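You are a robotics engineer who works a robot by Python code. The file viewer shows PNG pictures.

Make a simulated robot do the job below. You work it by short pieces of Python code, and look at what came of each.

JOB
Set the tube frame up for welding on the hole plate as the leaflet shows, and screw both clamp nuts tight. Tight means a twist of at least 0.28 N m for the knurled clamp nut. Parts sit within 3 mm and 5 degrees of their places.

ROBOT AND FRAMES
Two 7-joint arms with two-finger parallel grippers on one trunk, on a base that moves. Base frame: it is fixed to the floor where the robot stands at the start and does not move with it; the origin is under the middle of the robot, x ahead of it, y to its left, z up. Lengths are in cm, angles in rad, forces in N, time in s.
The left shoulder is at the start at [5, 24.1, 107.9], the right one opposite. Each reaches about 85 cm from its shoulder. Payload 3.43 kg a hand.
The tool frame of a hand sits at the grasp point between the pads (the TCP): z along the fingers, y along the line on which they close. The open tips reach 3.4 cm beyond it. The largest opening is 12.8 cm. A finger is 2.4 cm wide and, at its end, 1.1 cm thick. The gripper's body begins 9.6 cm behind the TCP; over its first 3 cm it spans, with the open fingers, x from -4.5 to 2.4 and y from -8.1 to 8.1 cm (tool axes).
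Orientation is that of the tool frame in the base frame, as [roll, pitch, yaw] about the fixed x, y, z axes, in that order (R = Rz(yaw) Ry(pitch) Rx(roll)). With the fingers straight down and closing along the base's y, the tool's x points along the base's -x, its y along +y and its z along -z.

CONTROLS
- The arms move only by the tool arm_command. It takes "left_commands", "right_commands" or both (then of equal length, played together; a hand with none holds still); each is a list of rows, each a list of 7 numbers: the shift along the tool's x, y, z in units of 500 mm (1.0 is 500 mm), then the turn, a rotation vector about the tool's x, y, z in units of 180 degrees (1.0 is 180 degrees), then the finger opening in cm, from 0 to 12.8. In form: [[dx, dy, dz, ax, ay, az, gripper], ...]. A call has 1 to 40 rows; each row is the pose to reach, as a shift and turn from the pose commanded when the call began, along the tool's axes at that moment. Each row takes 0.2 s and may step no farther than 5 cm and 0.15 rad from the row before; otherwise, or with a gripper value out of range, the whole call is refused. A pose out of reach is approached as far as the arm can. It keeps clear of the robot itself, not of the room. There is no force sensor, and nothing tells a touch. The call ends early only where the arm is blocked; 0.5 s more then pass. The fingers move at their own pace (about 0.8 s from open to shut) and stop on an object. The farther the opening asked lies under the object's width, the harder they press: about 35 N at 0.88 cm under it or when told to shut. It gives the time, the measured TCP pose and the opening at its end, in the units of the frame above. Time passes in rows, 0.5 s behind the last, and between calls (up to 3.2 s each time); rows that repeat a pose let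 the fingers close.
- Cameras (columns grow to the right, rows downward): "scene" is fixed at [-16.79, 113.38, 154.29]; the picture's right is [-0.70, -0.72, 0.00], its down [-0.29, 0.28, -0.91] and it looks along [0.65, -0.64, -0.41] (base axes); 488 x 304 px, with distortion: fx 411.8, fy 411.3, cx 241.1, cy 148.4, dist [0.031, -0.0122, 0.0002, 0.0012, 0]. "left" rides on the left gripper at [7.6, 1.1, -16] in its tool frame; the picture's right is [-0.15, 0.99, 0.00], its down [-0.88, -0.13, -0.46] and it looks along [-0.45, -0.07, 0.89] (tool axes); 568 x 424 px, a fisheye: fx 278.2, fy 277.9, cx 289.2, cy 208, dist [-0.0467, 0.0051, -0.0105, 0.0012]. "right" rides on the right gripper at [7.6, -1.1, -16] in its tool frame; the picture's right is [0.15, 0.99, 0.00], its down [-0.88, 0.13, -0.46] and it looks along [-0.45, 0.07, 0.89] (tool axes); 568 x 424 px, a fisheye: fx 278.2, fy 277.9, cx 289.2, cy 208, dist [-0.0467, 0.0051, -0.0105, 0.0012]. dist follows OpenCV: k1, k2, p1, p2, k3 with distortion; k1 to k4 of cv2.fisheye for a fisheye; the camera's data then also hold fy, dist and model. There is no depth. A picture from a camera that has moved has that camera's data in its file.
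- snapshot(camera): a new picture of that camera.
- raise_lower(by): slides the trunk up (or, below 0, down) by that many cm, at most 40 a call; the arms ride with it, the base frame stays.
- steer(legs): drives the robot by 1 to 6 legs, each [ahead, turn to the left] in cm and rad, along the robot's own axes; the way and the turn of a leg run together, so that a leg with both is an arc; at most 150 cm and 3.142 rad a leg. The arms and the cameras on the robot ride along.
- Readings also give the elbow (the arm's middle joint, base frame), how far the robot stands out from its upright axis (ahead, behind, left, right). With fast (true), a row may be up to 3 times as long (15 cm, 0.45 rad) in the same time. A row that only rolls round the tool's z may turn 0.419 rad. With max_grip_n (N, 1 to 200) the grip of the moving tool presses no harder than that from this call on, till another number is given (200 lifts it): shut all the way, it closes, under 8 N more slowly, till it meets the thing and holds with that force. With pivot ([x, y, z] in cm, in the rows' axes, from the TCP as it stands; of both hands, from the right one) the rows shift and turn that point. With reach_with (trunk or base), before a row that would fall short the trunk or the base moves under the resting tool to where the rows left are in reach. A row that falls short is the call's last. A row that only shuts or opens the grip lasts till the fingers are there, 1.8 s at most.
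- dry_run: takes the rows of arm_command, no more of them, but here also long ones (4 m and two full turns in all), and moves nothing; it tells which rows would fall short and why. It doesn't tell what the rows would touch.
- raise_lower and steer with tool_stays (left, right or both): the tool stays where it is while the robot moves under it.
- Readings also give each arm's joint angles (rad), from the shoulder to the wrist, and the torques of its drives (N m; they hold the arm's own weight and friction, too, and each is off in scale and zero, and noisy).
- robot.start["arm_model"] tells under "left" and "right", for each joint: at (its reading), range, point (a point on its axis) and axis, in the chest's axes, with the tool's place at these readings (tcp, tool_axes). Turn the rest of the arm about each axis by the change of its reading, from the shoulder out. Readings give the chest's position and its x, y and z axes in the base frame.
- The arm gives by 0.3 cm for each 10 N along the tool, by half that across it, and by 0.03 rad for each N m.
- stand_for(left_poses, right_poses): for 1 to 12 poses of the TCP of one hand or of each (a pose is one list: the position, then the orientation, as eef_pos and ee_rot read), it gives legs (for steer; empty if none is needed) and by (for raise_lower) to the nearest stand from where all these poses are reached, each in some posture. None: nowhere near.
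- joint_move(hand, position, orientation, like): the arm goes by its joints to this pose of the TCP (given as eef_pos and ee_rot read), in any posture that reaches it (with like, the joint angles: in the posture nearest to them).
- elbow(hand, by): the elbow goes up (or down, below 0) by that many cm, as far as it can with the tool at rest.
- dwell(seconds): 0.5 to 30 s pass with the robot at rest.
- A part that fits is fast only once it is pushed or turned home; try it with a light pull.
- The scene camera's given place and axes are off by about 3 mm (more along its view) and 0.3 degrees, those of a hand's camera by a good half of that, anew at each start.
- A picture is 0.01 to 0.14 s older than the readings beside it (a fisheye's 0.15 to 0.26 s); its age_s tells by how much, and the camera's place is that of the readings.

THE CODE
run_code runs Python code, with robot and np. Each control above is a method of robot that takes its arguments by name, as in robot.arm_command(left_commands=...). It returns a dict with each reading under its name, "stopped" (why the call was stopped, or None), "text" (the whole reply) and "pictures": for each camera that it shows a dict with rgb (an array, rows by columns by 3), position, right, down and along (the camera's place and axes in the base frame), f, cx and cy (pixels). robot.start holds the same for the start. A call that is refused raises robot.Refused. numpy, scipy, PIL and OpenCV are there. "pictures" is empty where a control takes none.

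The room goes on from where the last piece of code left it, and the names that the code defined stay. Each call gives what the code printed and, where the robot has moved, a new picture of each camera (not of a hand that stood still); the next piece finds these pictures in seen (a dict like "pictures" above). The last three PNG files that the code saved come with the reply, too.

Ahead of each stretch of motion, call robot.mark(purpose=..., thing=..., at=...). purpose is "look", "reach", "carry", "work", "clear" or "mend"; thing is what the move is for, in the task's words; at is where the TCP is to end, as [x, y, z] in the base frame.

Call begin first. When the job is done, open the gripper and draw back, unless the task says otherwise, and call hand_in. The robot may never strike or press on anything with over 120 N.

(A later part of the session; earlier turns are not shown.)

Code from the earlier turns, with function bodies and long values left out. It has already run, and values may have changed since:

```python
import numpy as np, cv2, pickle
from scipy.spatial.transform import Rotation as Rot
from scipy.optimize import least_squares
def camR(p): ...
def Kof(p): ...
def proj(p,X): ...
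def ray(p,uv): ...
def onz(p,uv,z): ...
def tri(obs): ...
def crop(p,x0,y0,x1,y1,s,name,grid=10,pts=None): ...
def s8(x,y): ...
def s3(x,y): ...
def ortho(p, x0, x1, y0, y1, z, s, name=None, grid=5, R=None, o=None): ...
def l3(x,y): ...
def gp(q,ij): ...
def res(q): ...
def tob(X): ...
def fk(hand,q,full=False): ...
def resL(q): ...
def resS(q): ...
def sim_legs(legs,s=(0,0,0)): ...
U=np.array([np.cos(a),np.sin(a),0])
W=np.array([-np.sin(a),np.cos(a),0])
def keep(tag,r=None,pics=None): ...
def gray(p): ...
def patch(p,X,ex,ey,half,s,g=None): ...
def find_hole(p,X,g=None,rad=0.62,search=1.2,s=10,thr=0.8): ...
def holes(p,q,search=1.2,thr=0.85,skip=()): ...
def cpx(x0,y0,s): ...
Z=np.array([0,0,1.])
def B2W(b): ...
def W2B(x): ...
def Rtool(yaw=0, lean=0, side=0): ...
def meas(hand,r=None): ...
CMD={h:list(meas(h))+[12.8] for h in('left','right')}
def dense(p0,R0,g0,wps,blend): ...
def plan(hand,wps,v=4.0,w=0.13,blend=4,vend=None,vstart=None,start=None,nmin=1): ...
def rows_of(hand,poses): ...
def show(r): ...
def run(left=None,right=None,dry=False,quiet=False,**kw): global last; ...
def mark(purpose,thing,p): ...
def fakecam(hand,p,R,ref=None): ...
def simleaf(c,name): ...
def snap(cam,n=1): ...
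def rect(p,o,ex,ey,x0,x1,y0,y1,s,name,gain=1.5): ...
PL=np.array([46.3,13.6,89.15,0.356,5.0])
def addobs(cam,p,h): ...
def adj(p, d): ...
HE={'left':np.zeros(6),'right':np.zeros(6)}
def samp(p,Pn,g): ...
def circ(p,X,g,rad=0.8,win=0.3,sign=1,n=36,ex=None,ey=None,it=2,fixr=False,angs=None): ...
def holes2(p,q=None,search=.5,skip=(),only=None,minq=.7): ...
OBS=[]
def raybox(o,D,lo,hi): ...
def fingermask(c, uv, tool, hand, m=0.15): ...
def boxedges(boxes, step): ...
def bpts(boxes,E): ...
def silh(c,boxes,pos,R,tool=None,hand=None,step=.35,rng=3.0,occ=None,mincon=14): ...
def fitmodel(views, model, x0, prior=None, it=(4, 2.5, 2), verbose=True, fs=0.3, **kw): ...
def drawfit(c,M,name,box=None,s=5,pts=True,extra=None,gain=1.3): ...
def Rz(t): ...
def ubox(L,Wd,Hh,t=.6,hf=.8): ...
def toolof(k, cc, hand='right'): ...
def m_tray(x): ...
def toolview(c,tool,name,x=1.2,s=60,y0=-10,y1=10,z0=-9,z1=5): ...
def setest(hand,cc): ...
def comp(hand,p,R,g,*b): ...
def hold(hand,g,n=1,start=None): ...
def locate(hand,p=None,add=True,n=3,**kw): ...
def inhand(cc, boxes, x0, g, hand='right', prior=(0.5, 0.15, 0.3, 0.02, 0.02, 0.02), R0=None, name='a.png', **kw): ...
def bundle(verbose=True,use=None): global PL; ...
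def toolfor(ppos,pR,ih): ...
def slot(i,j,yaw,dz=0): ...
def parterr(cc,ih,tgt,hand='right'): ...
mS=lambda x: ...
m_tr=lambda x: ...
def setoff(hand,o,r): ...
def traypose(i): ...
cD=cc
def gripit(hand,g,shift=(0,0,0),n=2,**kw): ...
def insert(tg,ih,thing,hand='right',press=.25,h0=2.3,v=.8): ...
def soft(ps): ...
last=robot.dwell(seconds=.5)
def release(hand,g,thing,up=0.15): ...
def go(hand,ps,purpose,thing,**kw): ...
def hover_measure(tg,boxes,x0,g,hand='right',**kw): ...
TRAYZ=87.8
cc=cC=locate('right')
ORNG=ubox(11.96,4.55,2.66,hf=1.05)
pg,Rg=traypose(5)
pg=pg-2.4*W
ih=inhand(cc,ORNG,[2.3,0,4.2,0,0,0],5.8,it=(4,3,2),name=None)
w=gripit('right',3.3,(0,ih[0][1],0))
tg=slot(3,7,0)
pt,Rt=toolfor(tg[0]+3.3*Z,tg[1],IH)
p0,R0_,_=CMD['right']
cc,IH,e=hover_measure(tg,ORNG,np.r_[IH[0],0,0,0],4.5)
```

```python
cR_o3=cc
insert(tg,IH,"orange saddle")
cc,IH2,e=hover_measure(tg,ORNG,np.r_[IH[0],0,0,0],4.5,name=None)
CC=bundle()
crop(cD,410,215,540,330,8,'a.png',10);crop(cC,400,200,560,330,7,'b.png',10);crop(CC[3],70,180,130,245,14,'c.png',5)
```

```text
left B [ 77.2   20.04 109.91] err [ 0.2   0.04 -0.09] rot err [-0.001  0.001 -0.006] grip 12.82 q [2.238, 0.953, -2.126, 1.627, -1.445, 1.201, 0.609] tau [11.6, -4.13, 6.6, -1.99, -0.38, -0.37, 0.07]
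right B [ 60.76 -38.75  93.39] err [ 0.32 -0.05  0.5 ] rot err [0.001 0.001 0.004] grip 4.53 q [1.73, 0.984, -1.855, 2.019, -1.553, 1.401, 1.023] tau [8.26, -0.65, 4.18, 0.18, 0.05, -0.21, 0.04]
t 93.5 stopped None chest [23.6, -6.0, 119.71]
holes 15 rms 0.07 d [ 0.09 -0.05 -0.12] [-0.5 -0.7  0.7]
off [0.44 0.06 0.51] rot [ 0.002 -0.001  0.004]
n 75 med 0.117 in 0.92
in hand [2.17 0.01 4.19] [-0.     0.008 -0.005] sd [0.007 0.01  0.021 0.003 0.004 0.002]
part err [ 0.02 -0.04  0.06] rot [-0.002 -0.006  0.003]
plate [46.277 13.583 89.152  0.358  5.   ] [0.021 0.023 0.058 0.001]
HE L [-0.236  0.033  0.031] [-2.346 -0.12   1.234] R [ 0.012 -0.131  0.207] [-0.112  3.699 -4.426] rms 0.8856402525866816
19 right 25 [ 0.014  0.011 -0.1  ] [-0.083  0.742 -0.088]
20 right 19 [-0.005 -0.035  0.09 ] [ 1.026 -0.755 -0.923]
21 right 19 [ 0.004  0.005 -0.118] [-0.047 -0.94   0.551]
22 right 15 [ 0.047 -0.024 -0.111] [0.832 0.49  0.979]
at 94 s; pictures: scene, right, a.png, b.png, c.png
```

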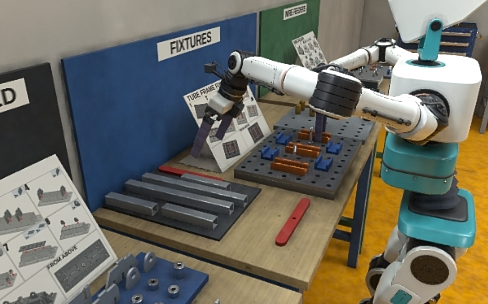

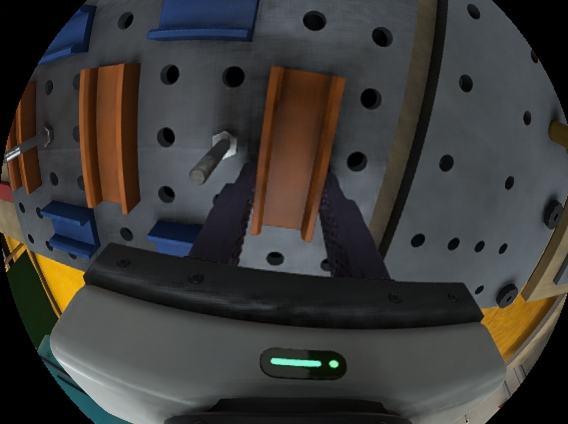

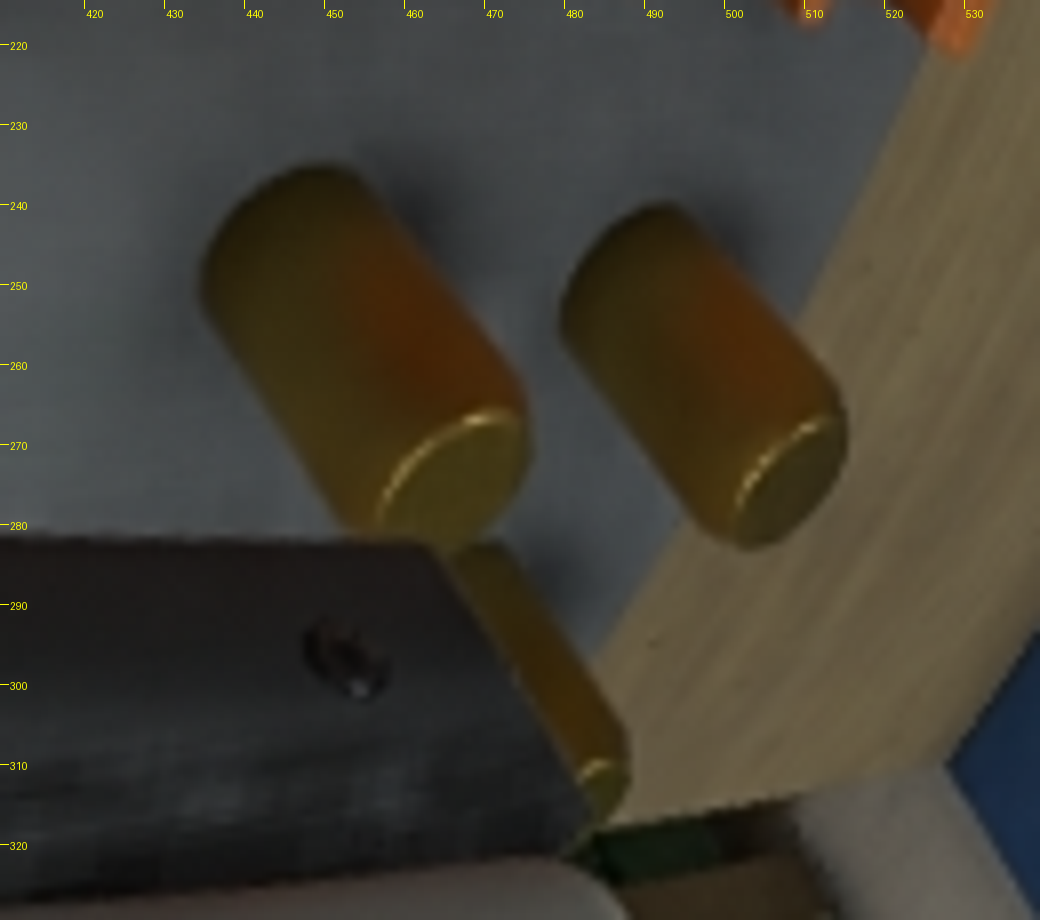

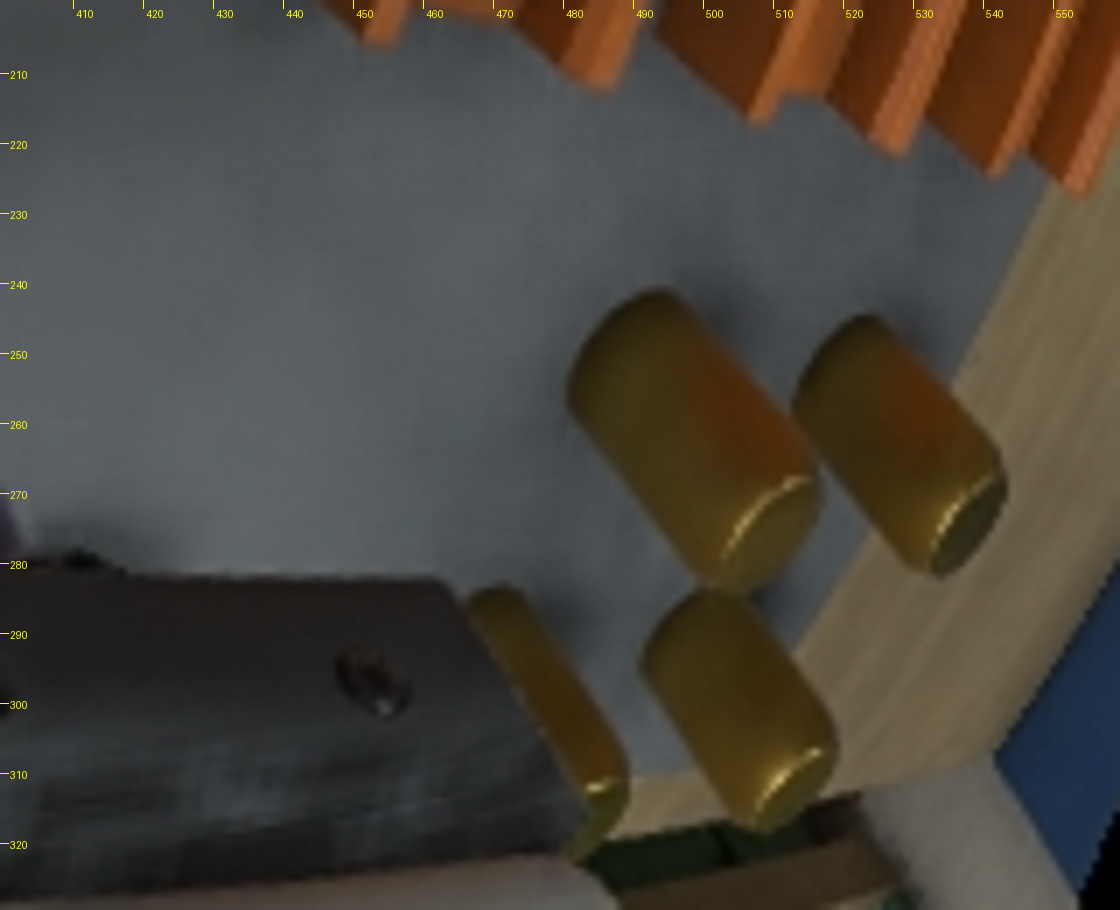

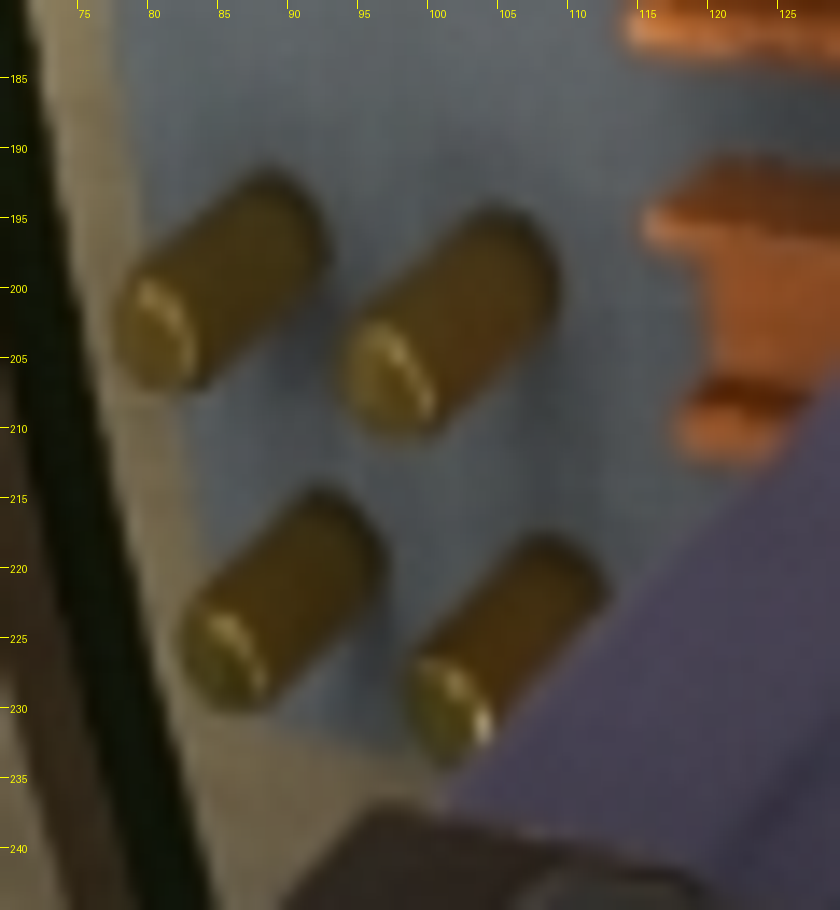

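```python
from scipy.spatial import ConvexHull
NA=48;ANG=np.linspace(0,2*np.pi,NA,endpoint=False)
def revpts(prof): return np.concatenate([np.c_[r*np.cos(ANG),r*np.sin(ANG),np.full(NA,z)] for r,z in prof])
def edgesearch(c,uv,N,rng,mincon=14):
    t=np.arange(-rng-2,rng+2.01,.25);Q=(uv[:,None,:]+t[None,:,None]*N[:,None,:]).astype(np.float32)
    v=cv2.remap(c['rgb'].astype(np.float32),Q[...,0],Q[...,1],cv2.INTER_CUBIC)
    v=v@np.array([[.6,.6,.6],[1.2,0,-1.2],[.7,-1.4,.7]]).T*np.array(silh.w)
    d=np.zeros(v.shape[:2]);d[:,4:-4]=np.linalg.norm(v[:,8:]-v[:,:-8],axis=2);d[:,:8]=0;d[:,-8:]=0
    dd=d*np.exp(-.5*(t/(rng*.9))**2);k=dd.argmax(1);I=np.arange(len(k))
    for _ in range(3): k=np.clip(k+np.sign(d[I,np.clip(k+1,0,len(t)-1)]-d[I,k]).clip(0)-np.sign(d[I,np.clip(k-1,0,len(t)-1)]-d[I,k]).clip(0),1,len(t)-2).astype(int)
    den=d[I,k-1]-2*d[I,k]+d[I,k+1];off=t[k]+.25*np.clip(.5*(d[I,k-1]-d[I,k+1])/np.where(den<0,den,-1e-9),-1,1)
    return uv+off[:,None]*N,(d[I,k]>mincon)&(k>8)&(k<len(t)-9)
def hullsamples(c,X,step=2.0):
    D=X-c['position'];ax=D.mean(0);ax/=np.linalg.norm(ax);e1=np.cross(ax,[.3,.5,.1]);e1/=np.linalg.norm(e1);e2=np.cross(ax,e1)
    h=ConvexHull(np.c_[D@e1,D@e2]/(D@ax)[:,None]).vertices;uv=proj(c,X[h]);h2=np.roll(h,-1);L=np.linalg.norm(np.roll(uv,-1,0)-uv,axis=1)
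    s=np.r_[0,np.cumsum(L)];ss=np.arange(0,s[-1],step);k=np.searchsorted(s,ss,side='right')-1;t=(ss-s[k])/L[k]
    i1,i2=h[k],h2[k];Pn=X[i1]*(1-t[:,None])+X[i2]*t[:,None];q=proj(c,Pn);T=proj(c,Pn+.02*(X[i2]-X[i1]))-q;T/=np.linalg.norm(T,axis=1)[:,None]+1e-12
    N=np.c_[T[:,1],-T[:,0]];N*=np.sign(((q-uv.mean(0))*N).sum(1))[:,None]
    return i1,i2,t,q,N
def fitrev(views,model,x0,prior,it=(4,2.5,2),verbose=True,mincon=12,occ=None):
    x=np.array(x0,float);pts=lambda m:revpts(m[0])@m[2].T+m[1]
    for rng in it:
        M=model(x);C=[]
        for c,tl,hd in views:
            for k,m in enumerate(M):
                i1,i2,t,q,N=hullsamples(c,pts(m))
                ok=(q[:,0]>6)&(q[:,0]<c['rgb'].shape[1]-6)&(q[:,1]>6)&(q[:,1]<c['rgb'].shape[0]-6)&~(fingermask(c,q+2.5*N,tl,hd)|fingermask(c,q-2*N,tl,hd))
                if c['model']=='fisheye': ok&=np.hypot(q[:,0]-c['cx'],q[:,1]-c['cy'])<272
                if occ: ok&=~occ(c,q)
                if not ok.any(): continue
                e,ok2=edgesearch(c,q,N,rng,mincon);ok&=ok2
                if ok.any(): C.append((c,k,((i1[ok],i2[ok],t[ok,None]),e[ok],N[ok])))
        def f(x):
            X=[pts(m) for m in model(x)]
            return np.concatenate([((proj(c,X[k][i1]*(1-t)+X[k][i2]*t)-e)*N).sum(1) for c,k,((i1,i2,t),e,N) in C]+[.3*(x-np.array(x0))/np.array(prior)])
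        s=least_squares(f,x,loss='cauchy',f_scale=.3);x=s.x
    fitmodel.C=C;fitmodel.sd=.3*np.sqrt(np.diag(np.linalg.pinv(s.jac.T@s.jac)))
    if verbose: print('n',len(s.fun),'med',np.median(np.abs(s.fun)).round(3),'in',np.mean(np.abs(s.fun)<.6).round(2))
    return x
def drawrev(c,M,name,box=None,s=7,gain=1.6):
    ex=[]
    for prof,p,R in M:
        X=proj(c,revpts(prof)@R.T+p).reshape(-1,NA,2);ex+=[np.r_[g,g[:1]] for g in X]
    A=np.concatenate(ex)
    box=box or [int(max(0,A[:,0].min()-25)),int(max(0,A[:,1].min()-25)),int(min(c['rgb'].shape[1],A[:,0].max()+25)),int(min(c['rgb'].shape[0],A[:,1].max()+25))]
    drawfit(c,[],name,box=box,s=s,extra=ex,gain=gain)
cR1=CC[3]
a8=cpx(410,215,8);b7=cpx(400,200,7);c14=cpx(70,180,14)
for nm,o in(('p0',[(cD,a8(455,483)),(cC,b7(770,530)),(cR1,c14(385,385))]),('p1',[(cD,a8(790,482)),(cC,b7(970,522)),(cR1,c14(445,715))]),('p3',[(cC,b7(793,785)),(cR1,c14(220,668))])):
    X,e=tri(o);print(nm,W2B(X),e)
for uv in(c14(385,385),c14(445,715),c14(150,338),c14(220,668)): print(W2B(onz(cR1,uv,93.6)[0]))
```

```text
p0 [ 72.854 -69.117  92.336] [array([ 0.1, -0.2]), array([-0.1,  0.2]), array([ 0., -0.])]
p1 [ 79.619 -69.009  92.549] [array([ 0.4, -0.1]), array([-0.2,  0.4]), array([ 0.1, -0.1])]
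p3 [ 80.041 -75.485  92.258] [array([-0. ,  0.2]), array([ 0.1, -0. ])]
[ 72.045 -68.028  93.6  ]
[ 78.83  -68.145  93.6  ]
[ 72.016 -74.199  93.6  ]
[ 78.995 -74.194  93.6  ]
at 94 s; pictures: none, as the robot has not moved
```

```python
def pinprof(r,h,ch=.3): return [(r,0),(r,h-ch),(r-ch,h)]
m_pins=lambda x:[(pinprof(x[0],x[1],x[2]),B2W([x[3+2*i],x[4+2*i],TRAYZ]),np.eye(3)) for i in range(4)]
vs=[(cD,toolof(5.8,cD),'right'),(cC,toolof(5.8,cC),'right'),(cR1,toolof(12.8,cR1),'right')]
xp=fitrev(vs,m_pins,[1.35,4.6,.3,72.85,-69.1,79.7,-69.1,72.85,-75.4,79.8,-75.4],[.3,.5,.1]+[1]*8);print(xp,fitmodel.sd)
drawrev(cD,m_pins(xp),'a.png');drawrev(cC,m_pins(xp),'b.png');drawrev(cR1,m_pins(xp),'c.png')
print(W2B(np.array(last['chest position'])))
```

```text
n 337 med 0.17 in 0.92
[  1.356   4.829   0.356  72.657 -69.048  79.623 -69.059  72.775 -75.287  79.66  -75.252] [0.004 0.034 0.047 0.015 0.01  0.018 0.01  0.042 0.057 0.039 0.026]
[ 19.974 -13.929 119.71 ]
at 94 s; pictures: a.png, b.png, c.png
```

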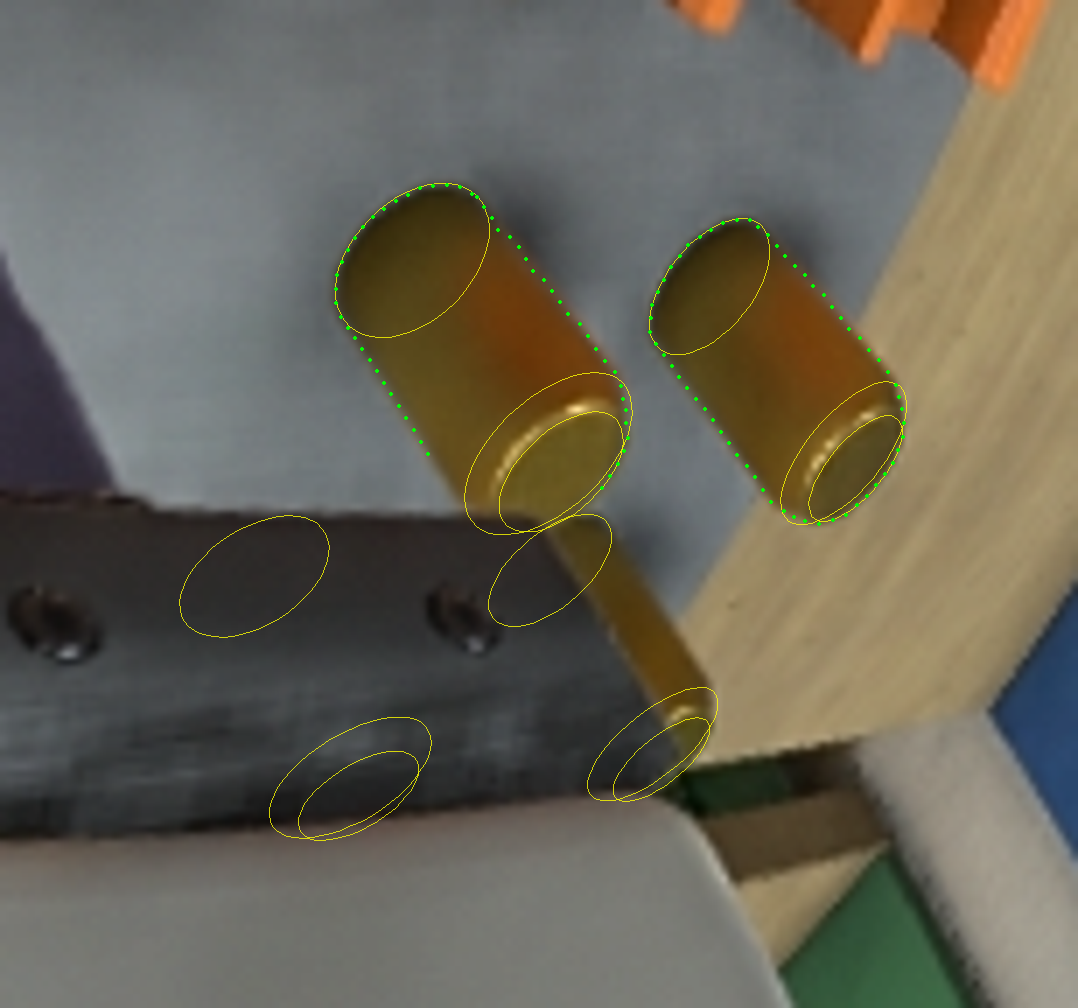

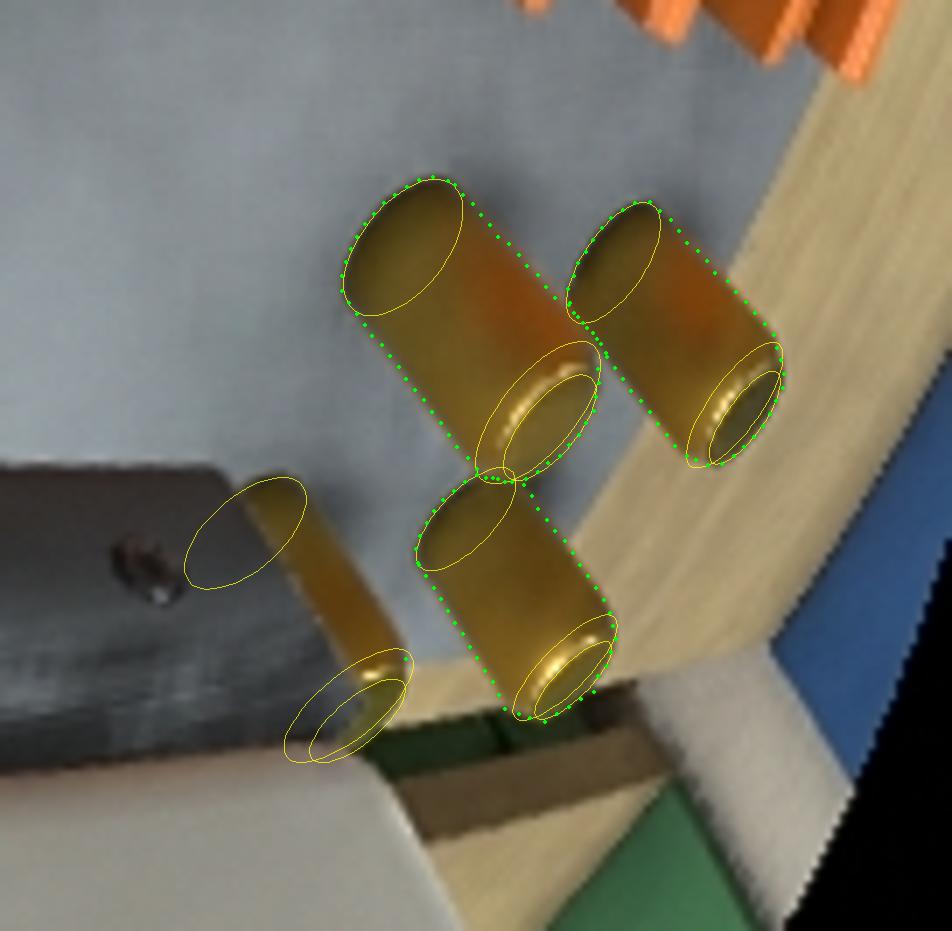

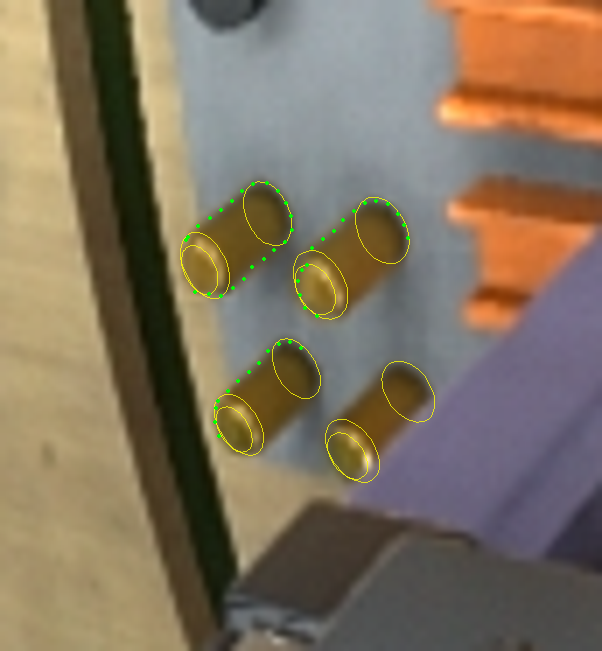

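```python
PIN=[(1.356,0),(1.356,4.38),(1.05,4.83)]
PINP=[B2W([xp[3+2*i],xp[4+2*i],TRAYZ]) for i in range(4)]
def pingrasp(base,phi,th):
    R=Rtool(phi-180,-th);return base+3.0*Z-1.5*R[:,2],R
def fitpin(cc,g,pos0,axis0=None,prior=(.6,.6,.15,.006,.006),name='a.png',it=(4,3,2),prof=None,hand='right'):
    R0=np.eye(3) if axis0 is None else axis0;prof=prof or PIN
    m=lambda x:[(prof,pos0+x[:3],Rot.from_rotvec([x[3],x[4],0]).as_matrix()@R0)]
    tl=toolof(g,cc,hand);x=fitrev([(cc,tl,hand)],m,np.zeros(5),prior,it=it);_,p,R=m(x)[0]
    if name: drawrev(cc,m(x),name,s=9)
    print('found at',W2B(p).round(2),'shift',W2B(x[:3]).round(2),'tilt',x[3:].round(3),'in tool',(tl[1].T@(p-tl[0])).round(2))
    return p,R,(tl[1].T@(p-tl[0]),tl[1].T@R)
release('right',5.6,"orange saddle")
setoff('right',[.2,.1,0],[.002,-.002,0])
pg,Rg=pingrasp(PINP[0],0,0);p0,R0_,_=CMD['right']
go('right',soft(plan('right',[(p0+8*Z,R0_,5.6,3.5),comp('right',pg+8.5*Z,Rg,4.2,3.5),comp('right',pg,Rg,4.2)],vend=.7)),"reach","stop pin")
cc=cP=locate('right');pp,pR,ih=fitpin(cc,4.2,PINP[0])
```

```text
released 5.66
17 rows: every row is in reach
left B [ 77.23  20.01 109.89] err [ 0.23  0.01 -0.11] rot err [-0.001  0.003 -0.006] grip 12.82 q [2.238, 0.953, -2.126, 1.625, -1.445, 1.203, 0.607] tau [12.11, -4.16, 6.64, -2.04, -0.35, -0.32, 0.06]
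right B [ 72.68 -69.01  92.37] err [0.22 0.14 0.07] rot err [ 0.    -0.    -0.003] grip 4.21 q [1.607, 0.993, -1.806, 0.864, -1.422, 1.429, -0.14] tau [13.44, 0.1, 5.1, -0.66, -0.05, -0.07, 0.08]
t 98.1 stopped None chest [23.63, -5.79, 119.63]
holes 6 rms 0.04 d [ 0.15 -0.04  0.02] [ 0.4  1.2 -0.5]
off [0.63 0.11 0.04] rot [ 0.002 -0.002 -0.002]
n 77 med 0.166 in 0.88
found at [ 72.93 -69.12  87.85] shift [ 0.28 -0.07  0.05] tilt [-0.008  0.024] in tool [-0.15  0.08  4.48]
at 98 s; pictures: scene, right, a.png
```

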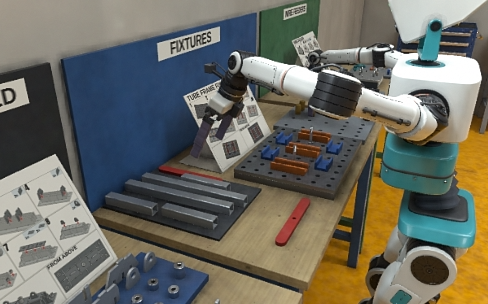

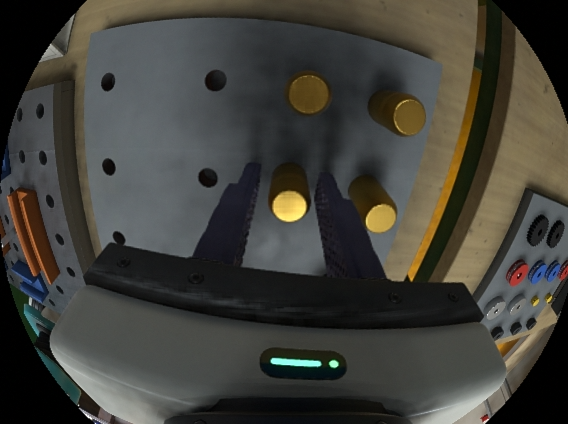

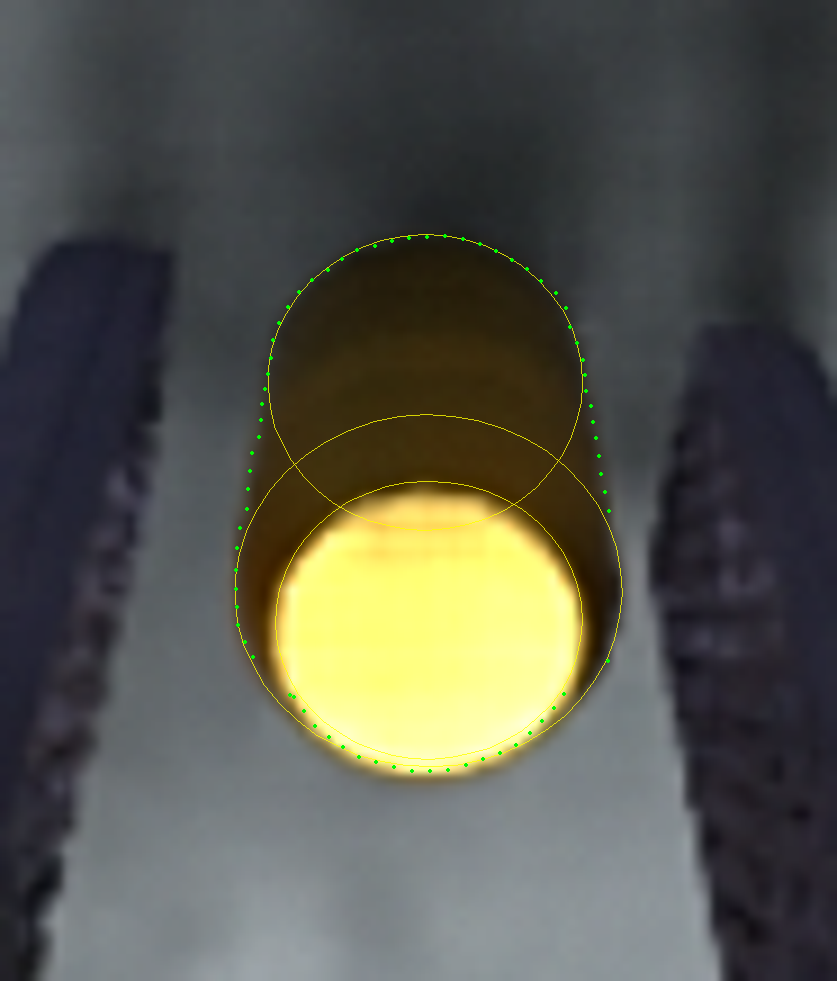

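```python
OBS.pop()
cPn=adj(snap('right',3),HE['right'])
m_pins=lambda x:[([(x[0],0),(x[0],x[1]-x[2]),(x[11],x[1])],B2W([x[3+2*i],x[4+2*i],TRAYZ]),np.eye(3)) for i in range(4)]
vs=[(cPn,toolof(4.2,cPn),'right')]
x0=np.r_[xp,1.05];x0[1]=5;x0[2]=.6
xp2=fitrev(vs,m_pins,x0,[.05,.3,.2]+[.5]*8+[.1]);print(xp2,fitmodel.sd)
drawrev(cPn,m_pins(xp2),'a.png')
vs=[(cPn,toolof(4.2,cPn),'right'),(cD,toolof(5.8,cD),'right'),(cC,toolof(5.8,cC),'right')]
xp3=fitrev(vs,m_pins,xp2,[.05,.3,.2]+[.5]*8+[.1]);print(xp3,fitmodel.sd)
drawrev(cD,m_pins(xp3),'b.png')
print(W2B(toolof(0,cPn)[0]),W2B(meas('right')[0]))
```

```text
n 256 med 0.172 in 0.86
[  1.38    4.739   0.672  72.829 -68.968  79.536 -68.959  72.823 -75.154  79.788 -75.18    1.099] [0.005 0.076 0.089 0.011 0.005 0.009 0.012 0.01  0.01  0.005 0.013 0.046]
n 521 med 0.29 in 0.73
[  1.37    4.84    0.838  72.664 -69.036  79.548 -69.022  72.829 -75.173  79.771 -75.246   1.013] [0.004 0.018 0.041 0.01  0.007 0.007 0.007 0.009 0.009 0.007 0.012 0.017]
[ 73.031 -68.876  92.38 ] [ 72.68  -69.007  92.37 ]
at 98 s; pictures: a.png, b.png
```

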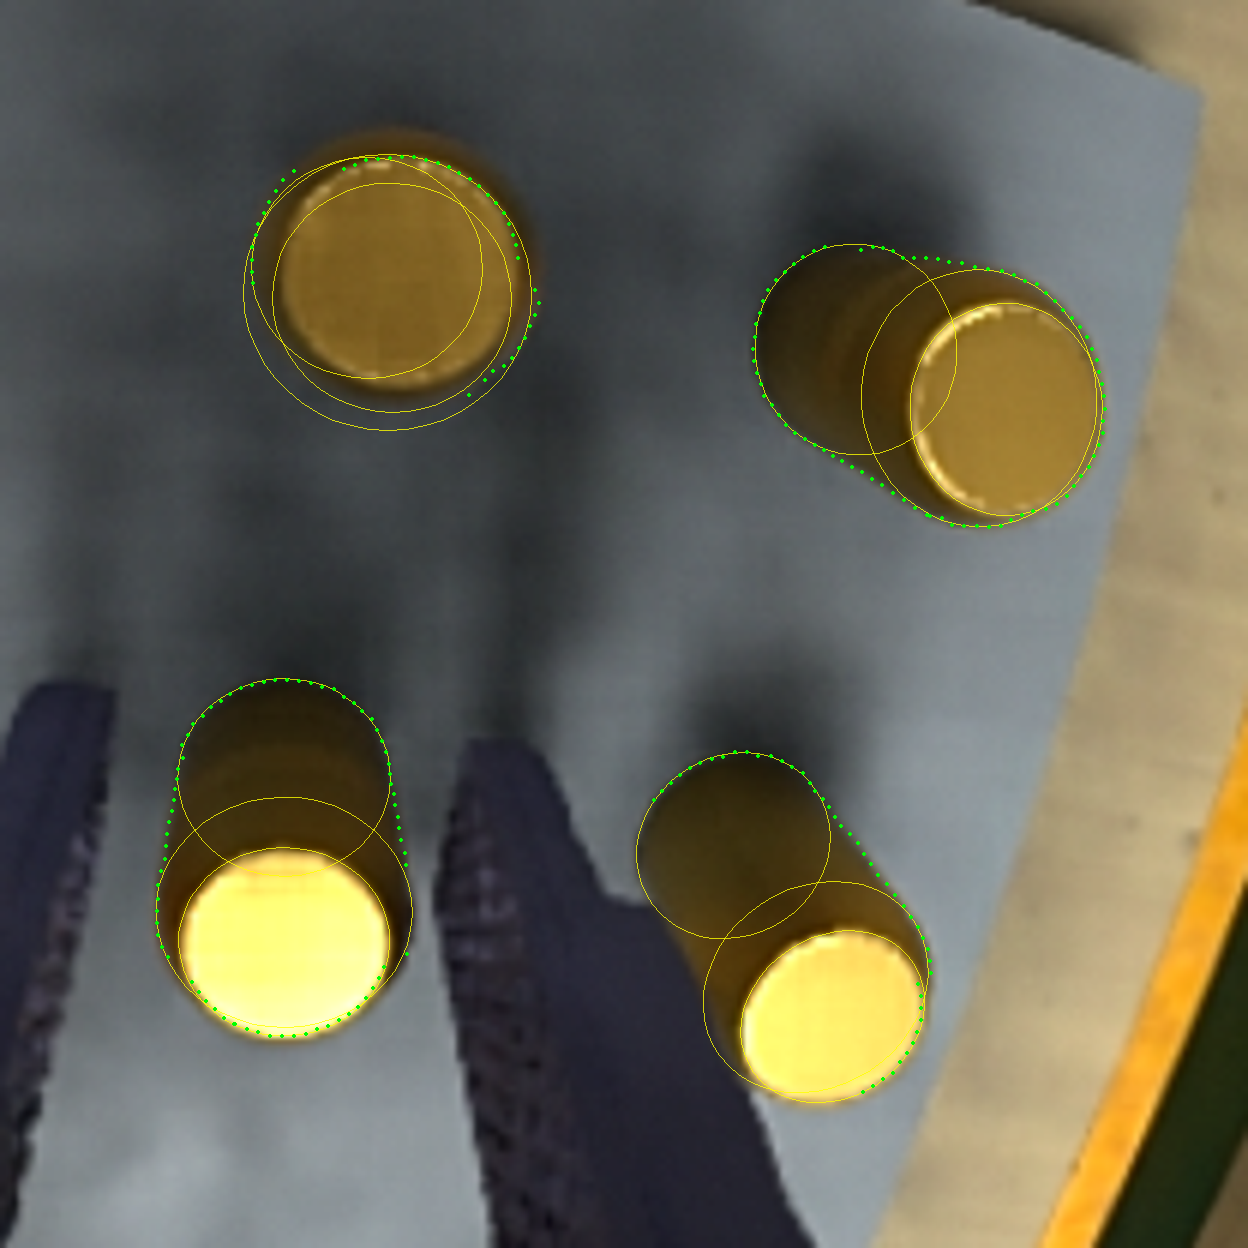

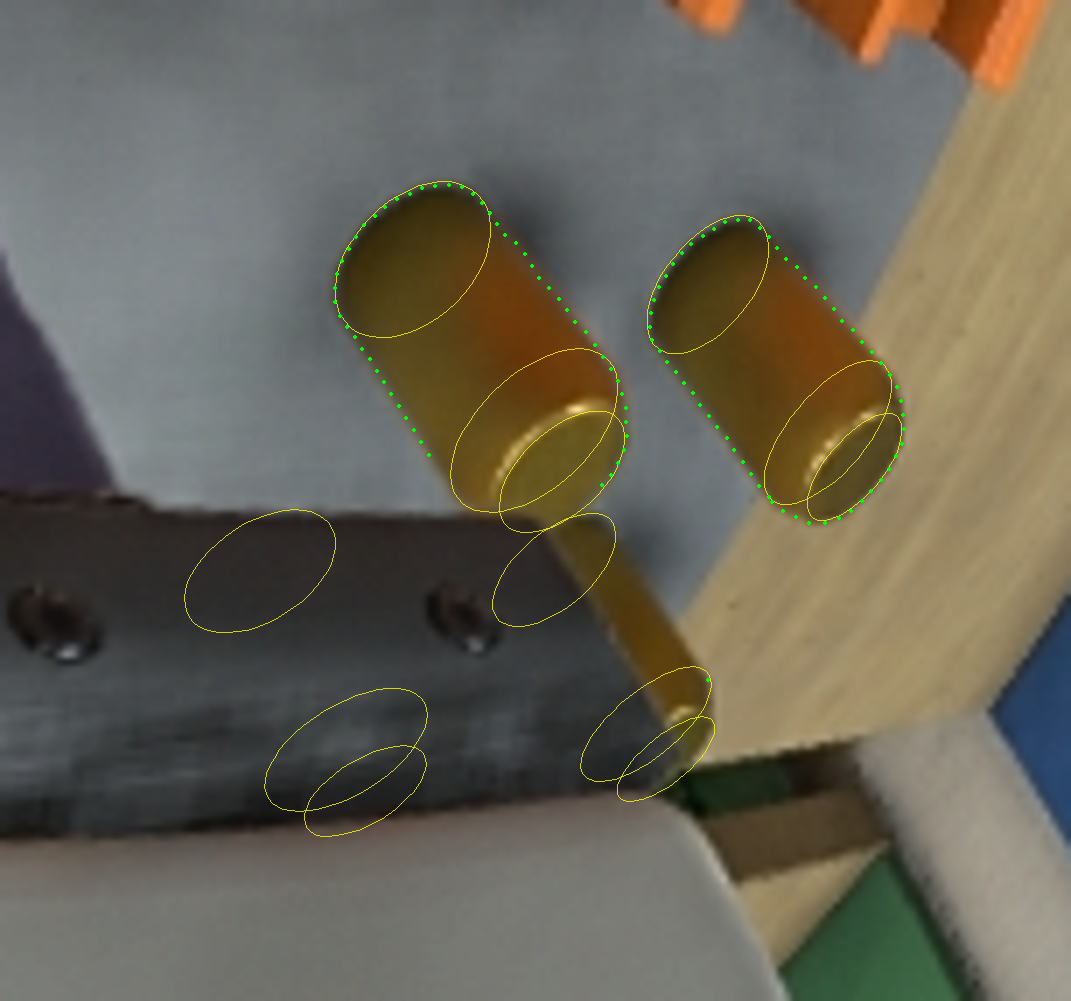

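```python
PIN=[(1.38,0),(1.38,4.2),(1.08,4.8)]
def topcirc(cc,X,rad=1.08,win=.2,**kw):
    g=cc['rgb'].astype(np.float32)
    return circ(cc,X,g,rad=rad,win=win,sign=0,it=3,**kw)
for i,(u,w_) in enumerate([(72.83,-68.97),(79.8,-69),(72.82,-75.15),(79.79,-75.18)]):
    c=topcirc(cPn,B2W([u,w_,TRAYZ+4.8]));print(i,W2B(c[0]).round(2),np.round(c[1:],3))
PINP=[B2W([u,w_,TRAYZ]) for u,w_ in[(72.72,-69.03),(79.7,-69.05),(72.72,-75.22),(79.7,-75.24)]]
mark("reach","stop pin",CMD['right'][0])
w=gripit('right',1.5,(-.15,.08,0));assert 2.4<w<2.9
cg=adj(snap('right',3),HE['right']);pt_,Rt_,_=toolof(w,cg)
pp,pR,IH=fitpin(cg,w,np.r_[pt_[:2],TRAYZ],prior=(.5,.5,.03,.003,.003),name='b.png')
tg=(gp(PL,[(1,8)])[0],np.eye(3))
def toolforpin(base,ih,Rwant):
    # keep the wanted yaw, and tilt so that the pin stands upright
    ax=Rwant@ih[1][:,2];v=np.cross(ax,Z);Rt=Rot.from_rotvec(v).as_matrix()@Rwant
    return base-Rt@ih[0],Rt
pt,Rt=toolforpin(tg[0]+3.3*Z,IH,Rtool(-180));setoff('right',[.35,.08,.1],[.002,-.001,.002]);p0,R0_,_=CMD['right']
go('right',soft(plan('right',[(p0+4*Z,R0_,1.5,0),(p0+9*Z,R0_,1.5,3),comp('right',pt+4*Z,Rt,1.5,3),comp('right',pt,Rt,1.5)],vend=.7,vstart=.6)),"carry","stop pin")
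cc=locate('right');pt_,Rt_,_=toolof(w,cc);pp,pR,IH2=fitpin(cc,w,pt_+Rt_@IH[0],Rt_@IH[1],prior=(.3,.3,.03,.003,.003));print(W2B(pp-tg[0]))
```

```text
0 [ 72.84 -68.98  92.6 ] [1.053 0.01  1.   ]
1 [ 79.8  -68.98  92.6 ] [1.085 0.007 1.   ]
2 [ 72.85 -75.12  92.6 ] [1.073 0.012 1.   ]
3 [ 79.79 -75.17  92.6 ] [1.107 0.016 0.81 ]
grip 2.73
n 34 med 0.169 in 0.85
found at [ 72.64 -69.07  87.66] shift [-0.03 -0.01 -0.14] tilt [0. 0.] in tool [-0.04  0.01  4.62]
16 rows: every row is in reach
left B [ 77.24  20.   109.9 ] err [ 0.24  0.   -0.1 ] rot err [-0.001  0.003 -0.006] grip 12.82 q [2.232, 0.955, -2.129, 1.63, -1.45, 1.194, 0.613] tau [12.09, -4.11, 6.75, -2.09, -0.38, -0.33, 0.1]
right B [ 52.64 -43.59  96.92] err [-0.06  0.07 -0.05] rot err [ 0.002 -0.002  0.   ] grip 2.73 q [1.782, 1.319, -1.782, 2.311, -1.539, 1.531, 0.99] tau [8.11, -1.92, 6.4, 0.19, -0.04, 0.01, 0.12]
t 102.7 stopped None chest [23.58, -5.93, 120.08]
holes 13 rms 0.09 d [ 0.12 -0.03  0.07] [ 0.7  0.8 -0.7]
off [ 0.38 -0.07 -0.04] rot [ 0.002 -0.002 -0.   ]
n 40 med 0.205 in 0.78
found at [ 53.09 -43.76  92.32] shift [ 0.03 -0.01  0.  ] tilt [ 0.    -0.007] in tool [-0.01  0.02  4.61]
[ 0.069 -0.157  3.165]
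at 103 s; pictures: scene, right, b.png, a.png
```

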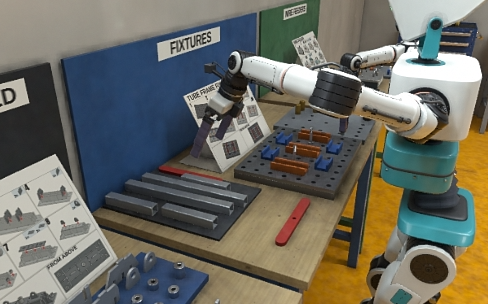

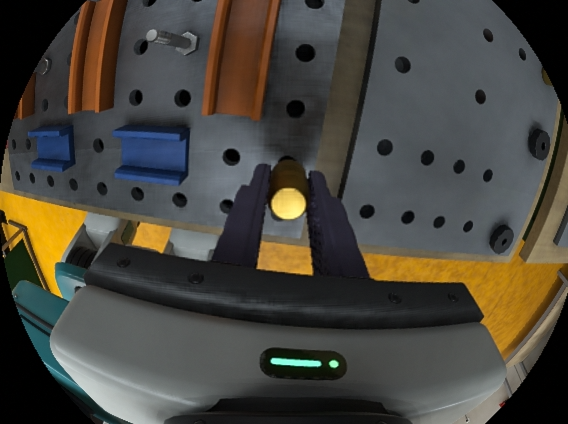

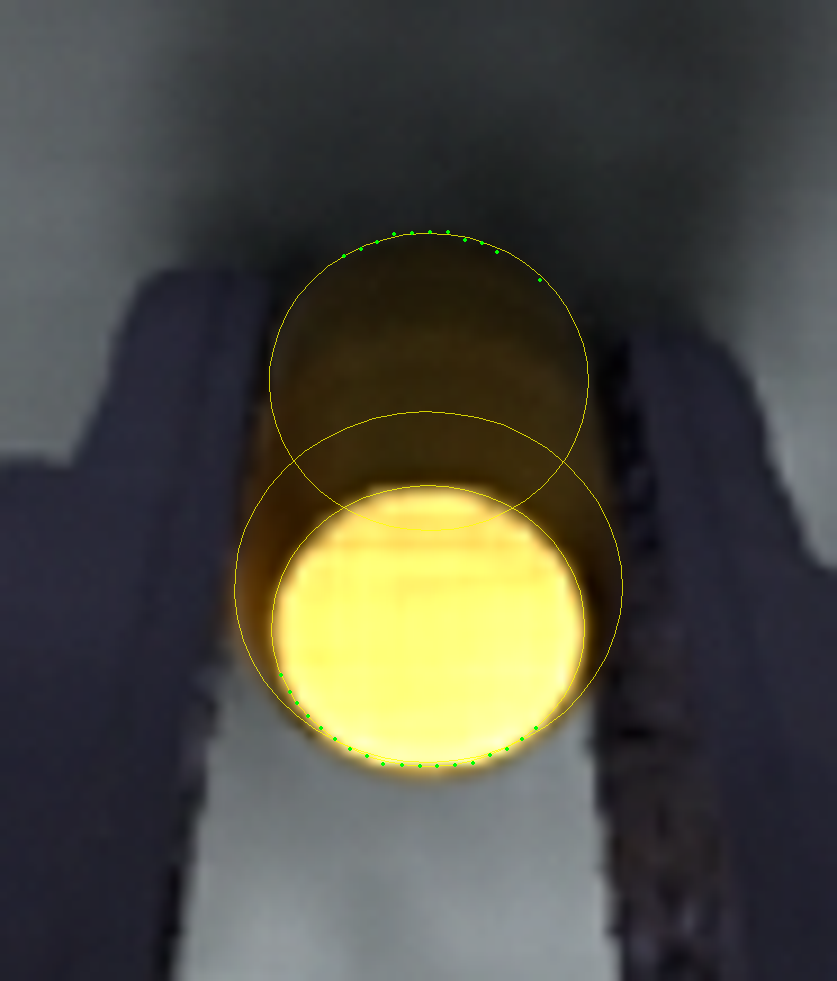

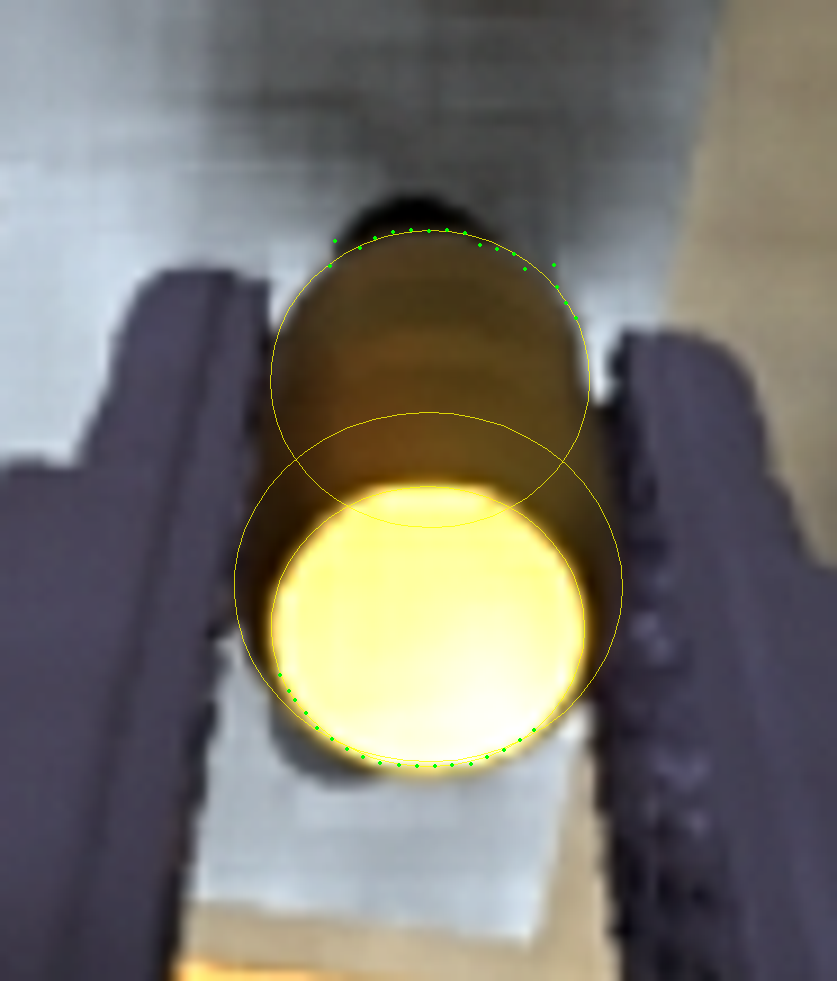

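```python
IH=(np.array([.02,.01,4.52]),IH[1])
def insertpin(base,ih,Rwant,thing="stop pin",h0=2.4,press=.25):
    pt,Rt=toolforpin(base,ih,Rwant);g=CMD['right'][2]
    ps=soft(plan('right',[comp('right',pt+h0*Z,Rt,g,.3),comp('right',pt-press*Z,Rt,g)],v=.8,vend=.5))
    mark("carry",thing,pt);run(right=ps)
    cc=locate('right');pt_,Rt_,_=toolof(0,cc);e=W2B(pt_+Rt_@ih[0]-base);print('pin err',e.round(2))
    c=topcirc(cc,base+(4.8+e[2])*Z,win=.25);print('top',W2B(c[0]-base).round(2),np.round(c[1:],3));return e
e=insertpin(tg[0],IH,Rtool(-180))
```

```text
left B [ 77.22  20.01 109.91] err [ 0.22  0.01 -0.09] rot err [-0.001  0.003 -0.006] grip 12.82 q [2.232, 0.955, -2.129, 1.63, -1.45, 1.194, 0.613] tau [12.05, -4.11, 6.6, -2.11, -0.35, -0.36, 0.08]
right B [ 52.73 -43.68  93.65] err [ 0.13 -0.16  0.19] rot err [ 0.003 -0.003 -0.002] grip 2.73 q [1.7, 1.311, -1.822, 2.306, -1.632, 1.456, 0.997] tau [6.37, -1.59, 5.2, 0.04, -0.18, -0.15, 0.03]
t 104.3 stopped None chest [23.54, -5.92, 120.09]
holes 13 rms 0.15 d [ 0.17 -0.03  0.09] [1.2 1.6 0.8]
off [ 0.42 -0.07  0.21] rot [ 0.003 -0.004 -0.003]
pin err [0.04 0.01 0.  ]
top [0.02 0.01 4.8 ] [1.062 0.011 0.945]
at 104 s; pictures: scene, right
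```

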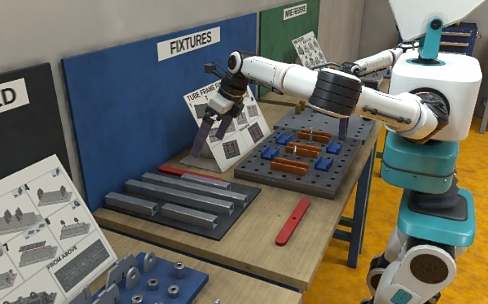

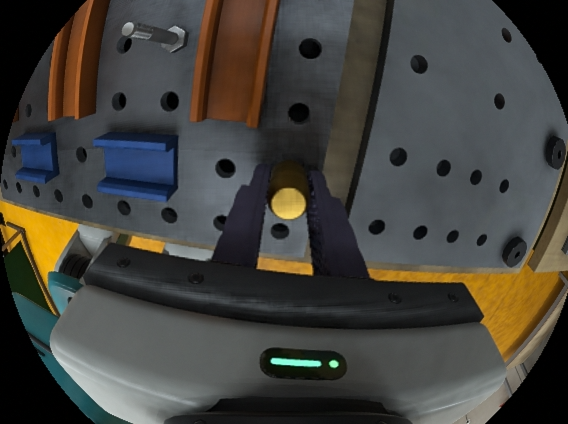

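```python
def reachpin(i,phi,th,via=None,up=7.5):
    setoff('right',[.33,.05,0],[.002,-.002,0])
    pg,Rg=pingrasp(PINP[i],phi,th);p0,R0_,_=CMD['right']
    wps=[(p0+up*Z,R0_,4.2,3.5)]+(via or [])+[comp('right',pg+8.5*Z,Rg,4.2,3.5),comp('right',pg,Rg,4.2)]
    go('right',soft(plan('right',wps,vend=.7)),"reach","stop pin")
    cc=adj(snap('right',3),HE['right']);setest('right',cc);pt_,Rt_,_=toolof(0,cc)
    c=topcirc(cc,PINP[i]+4.8*Z,win=.3);base=c[0]-4.8*Z;want=pingrasp(base,phi,th)[0]
    d=Rt_.T@(want-pt_);print('pin',W2B(base).round(2),np.round(c[1:],3),'tool shift wanted',d.round(2))
    fitmodel.C=[];drawrev(cc,[(PIN,base,np.eye(3))],'a.png');return d,base
release('right',4.2,"stop pin")
d,base=reachpin(2,-30,15)
```

```text
released 4.22
17 rows: every row is in reach
left B [ 77.23  20.01 109.89] err [ 0.23  0.01 -0.11] rot err [-0.001  0.003 -0.006] grip 12.82 q [2.243, 0.951, -2.14, 1.628, -1.443, 1.19, 0.609] tau [12.03, -4.03, 6.61, -2.32, -0.37, -0.34, 0.09]
right B [ 72.17 -74.98  92.26] err [0.12 0.09 0.01] rot err [-0.001 -0.005  0.002] grip 4.22 q [1.639, 1.211, -1.85, 1.103, -1.564, 1.148, 0.433] tau [10.91, -1.54, 6.15, -0.94, -0.11, -0.34, 0.1]
t 108.6 stopped None chest [23.68, -5.94, 119.93]
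off [ 0.25  0.08 -0.07] rot [-0.001 -0.006  0.003]
pin [ 72.76 -75.41  87.8 ] [1.06  0.015 0.697] tool shift wanted [ 0.23  0.14 -0.01]
at 109 s; pictures: scene, right, a.png
```

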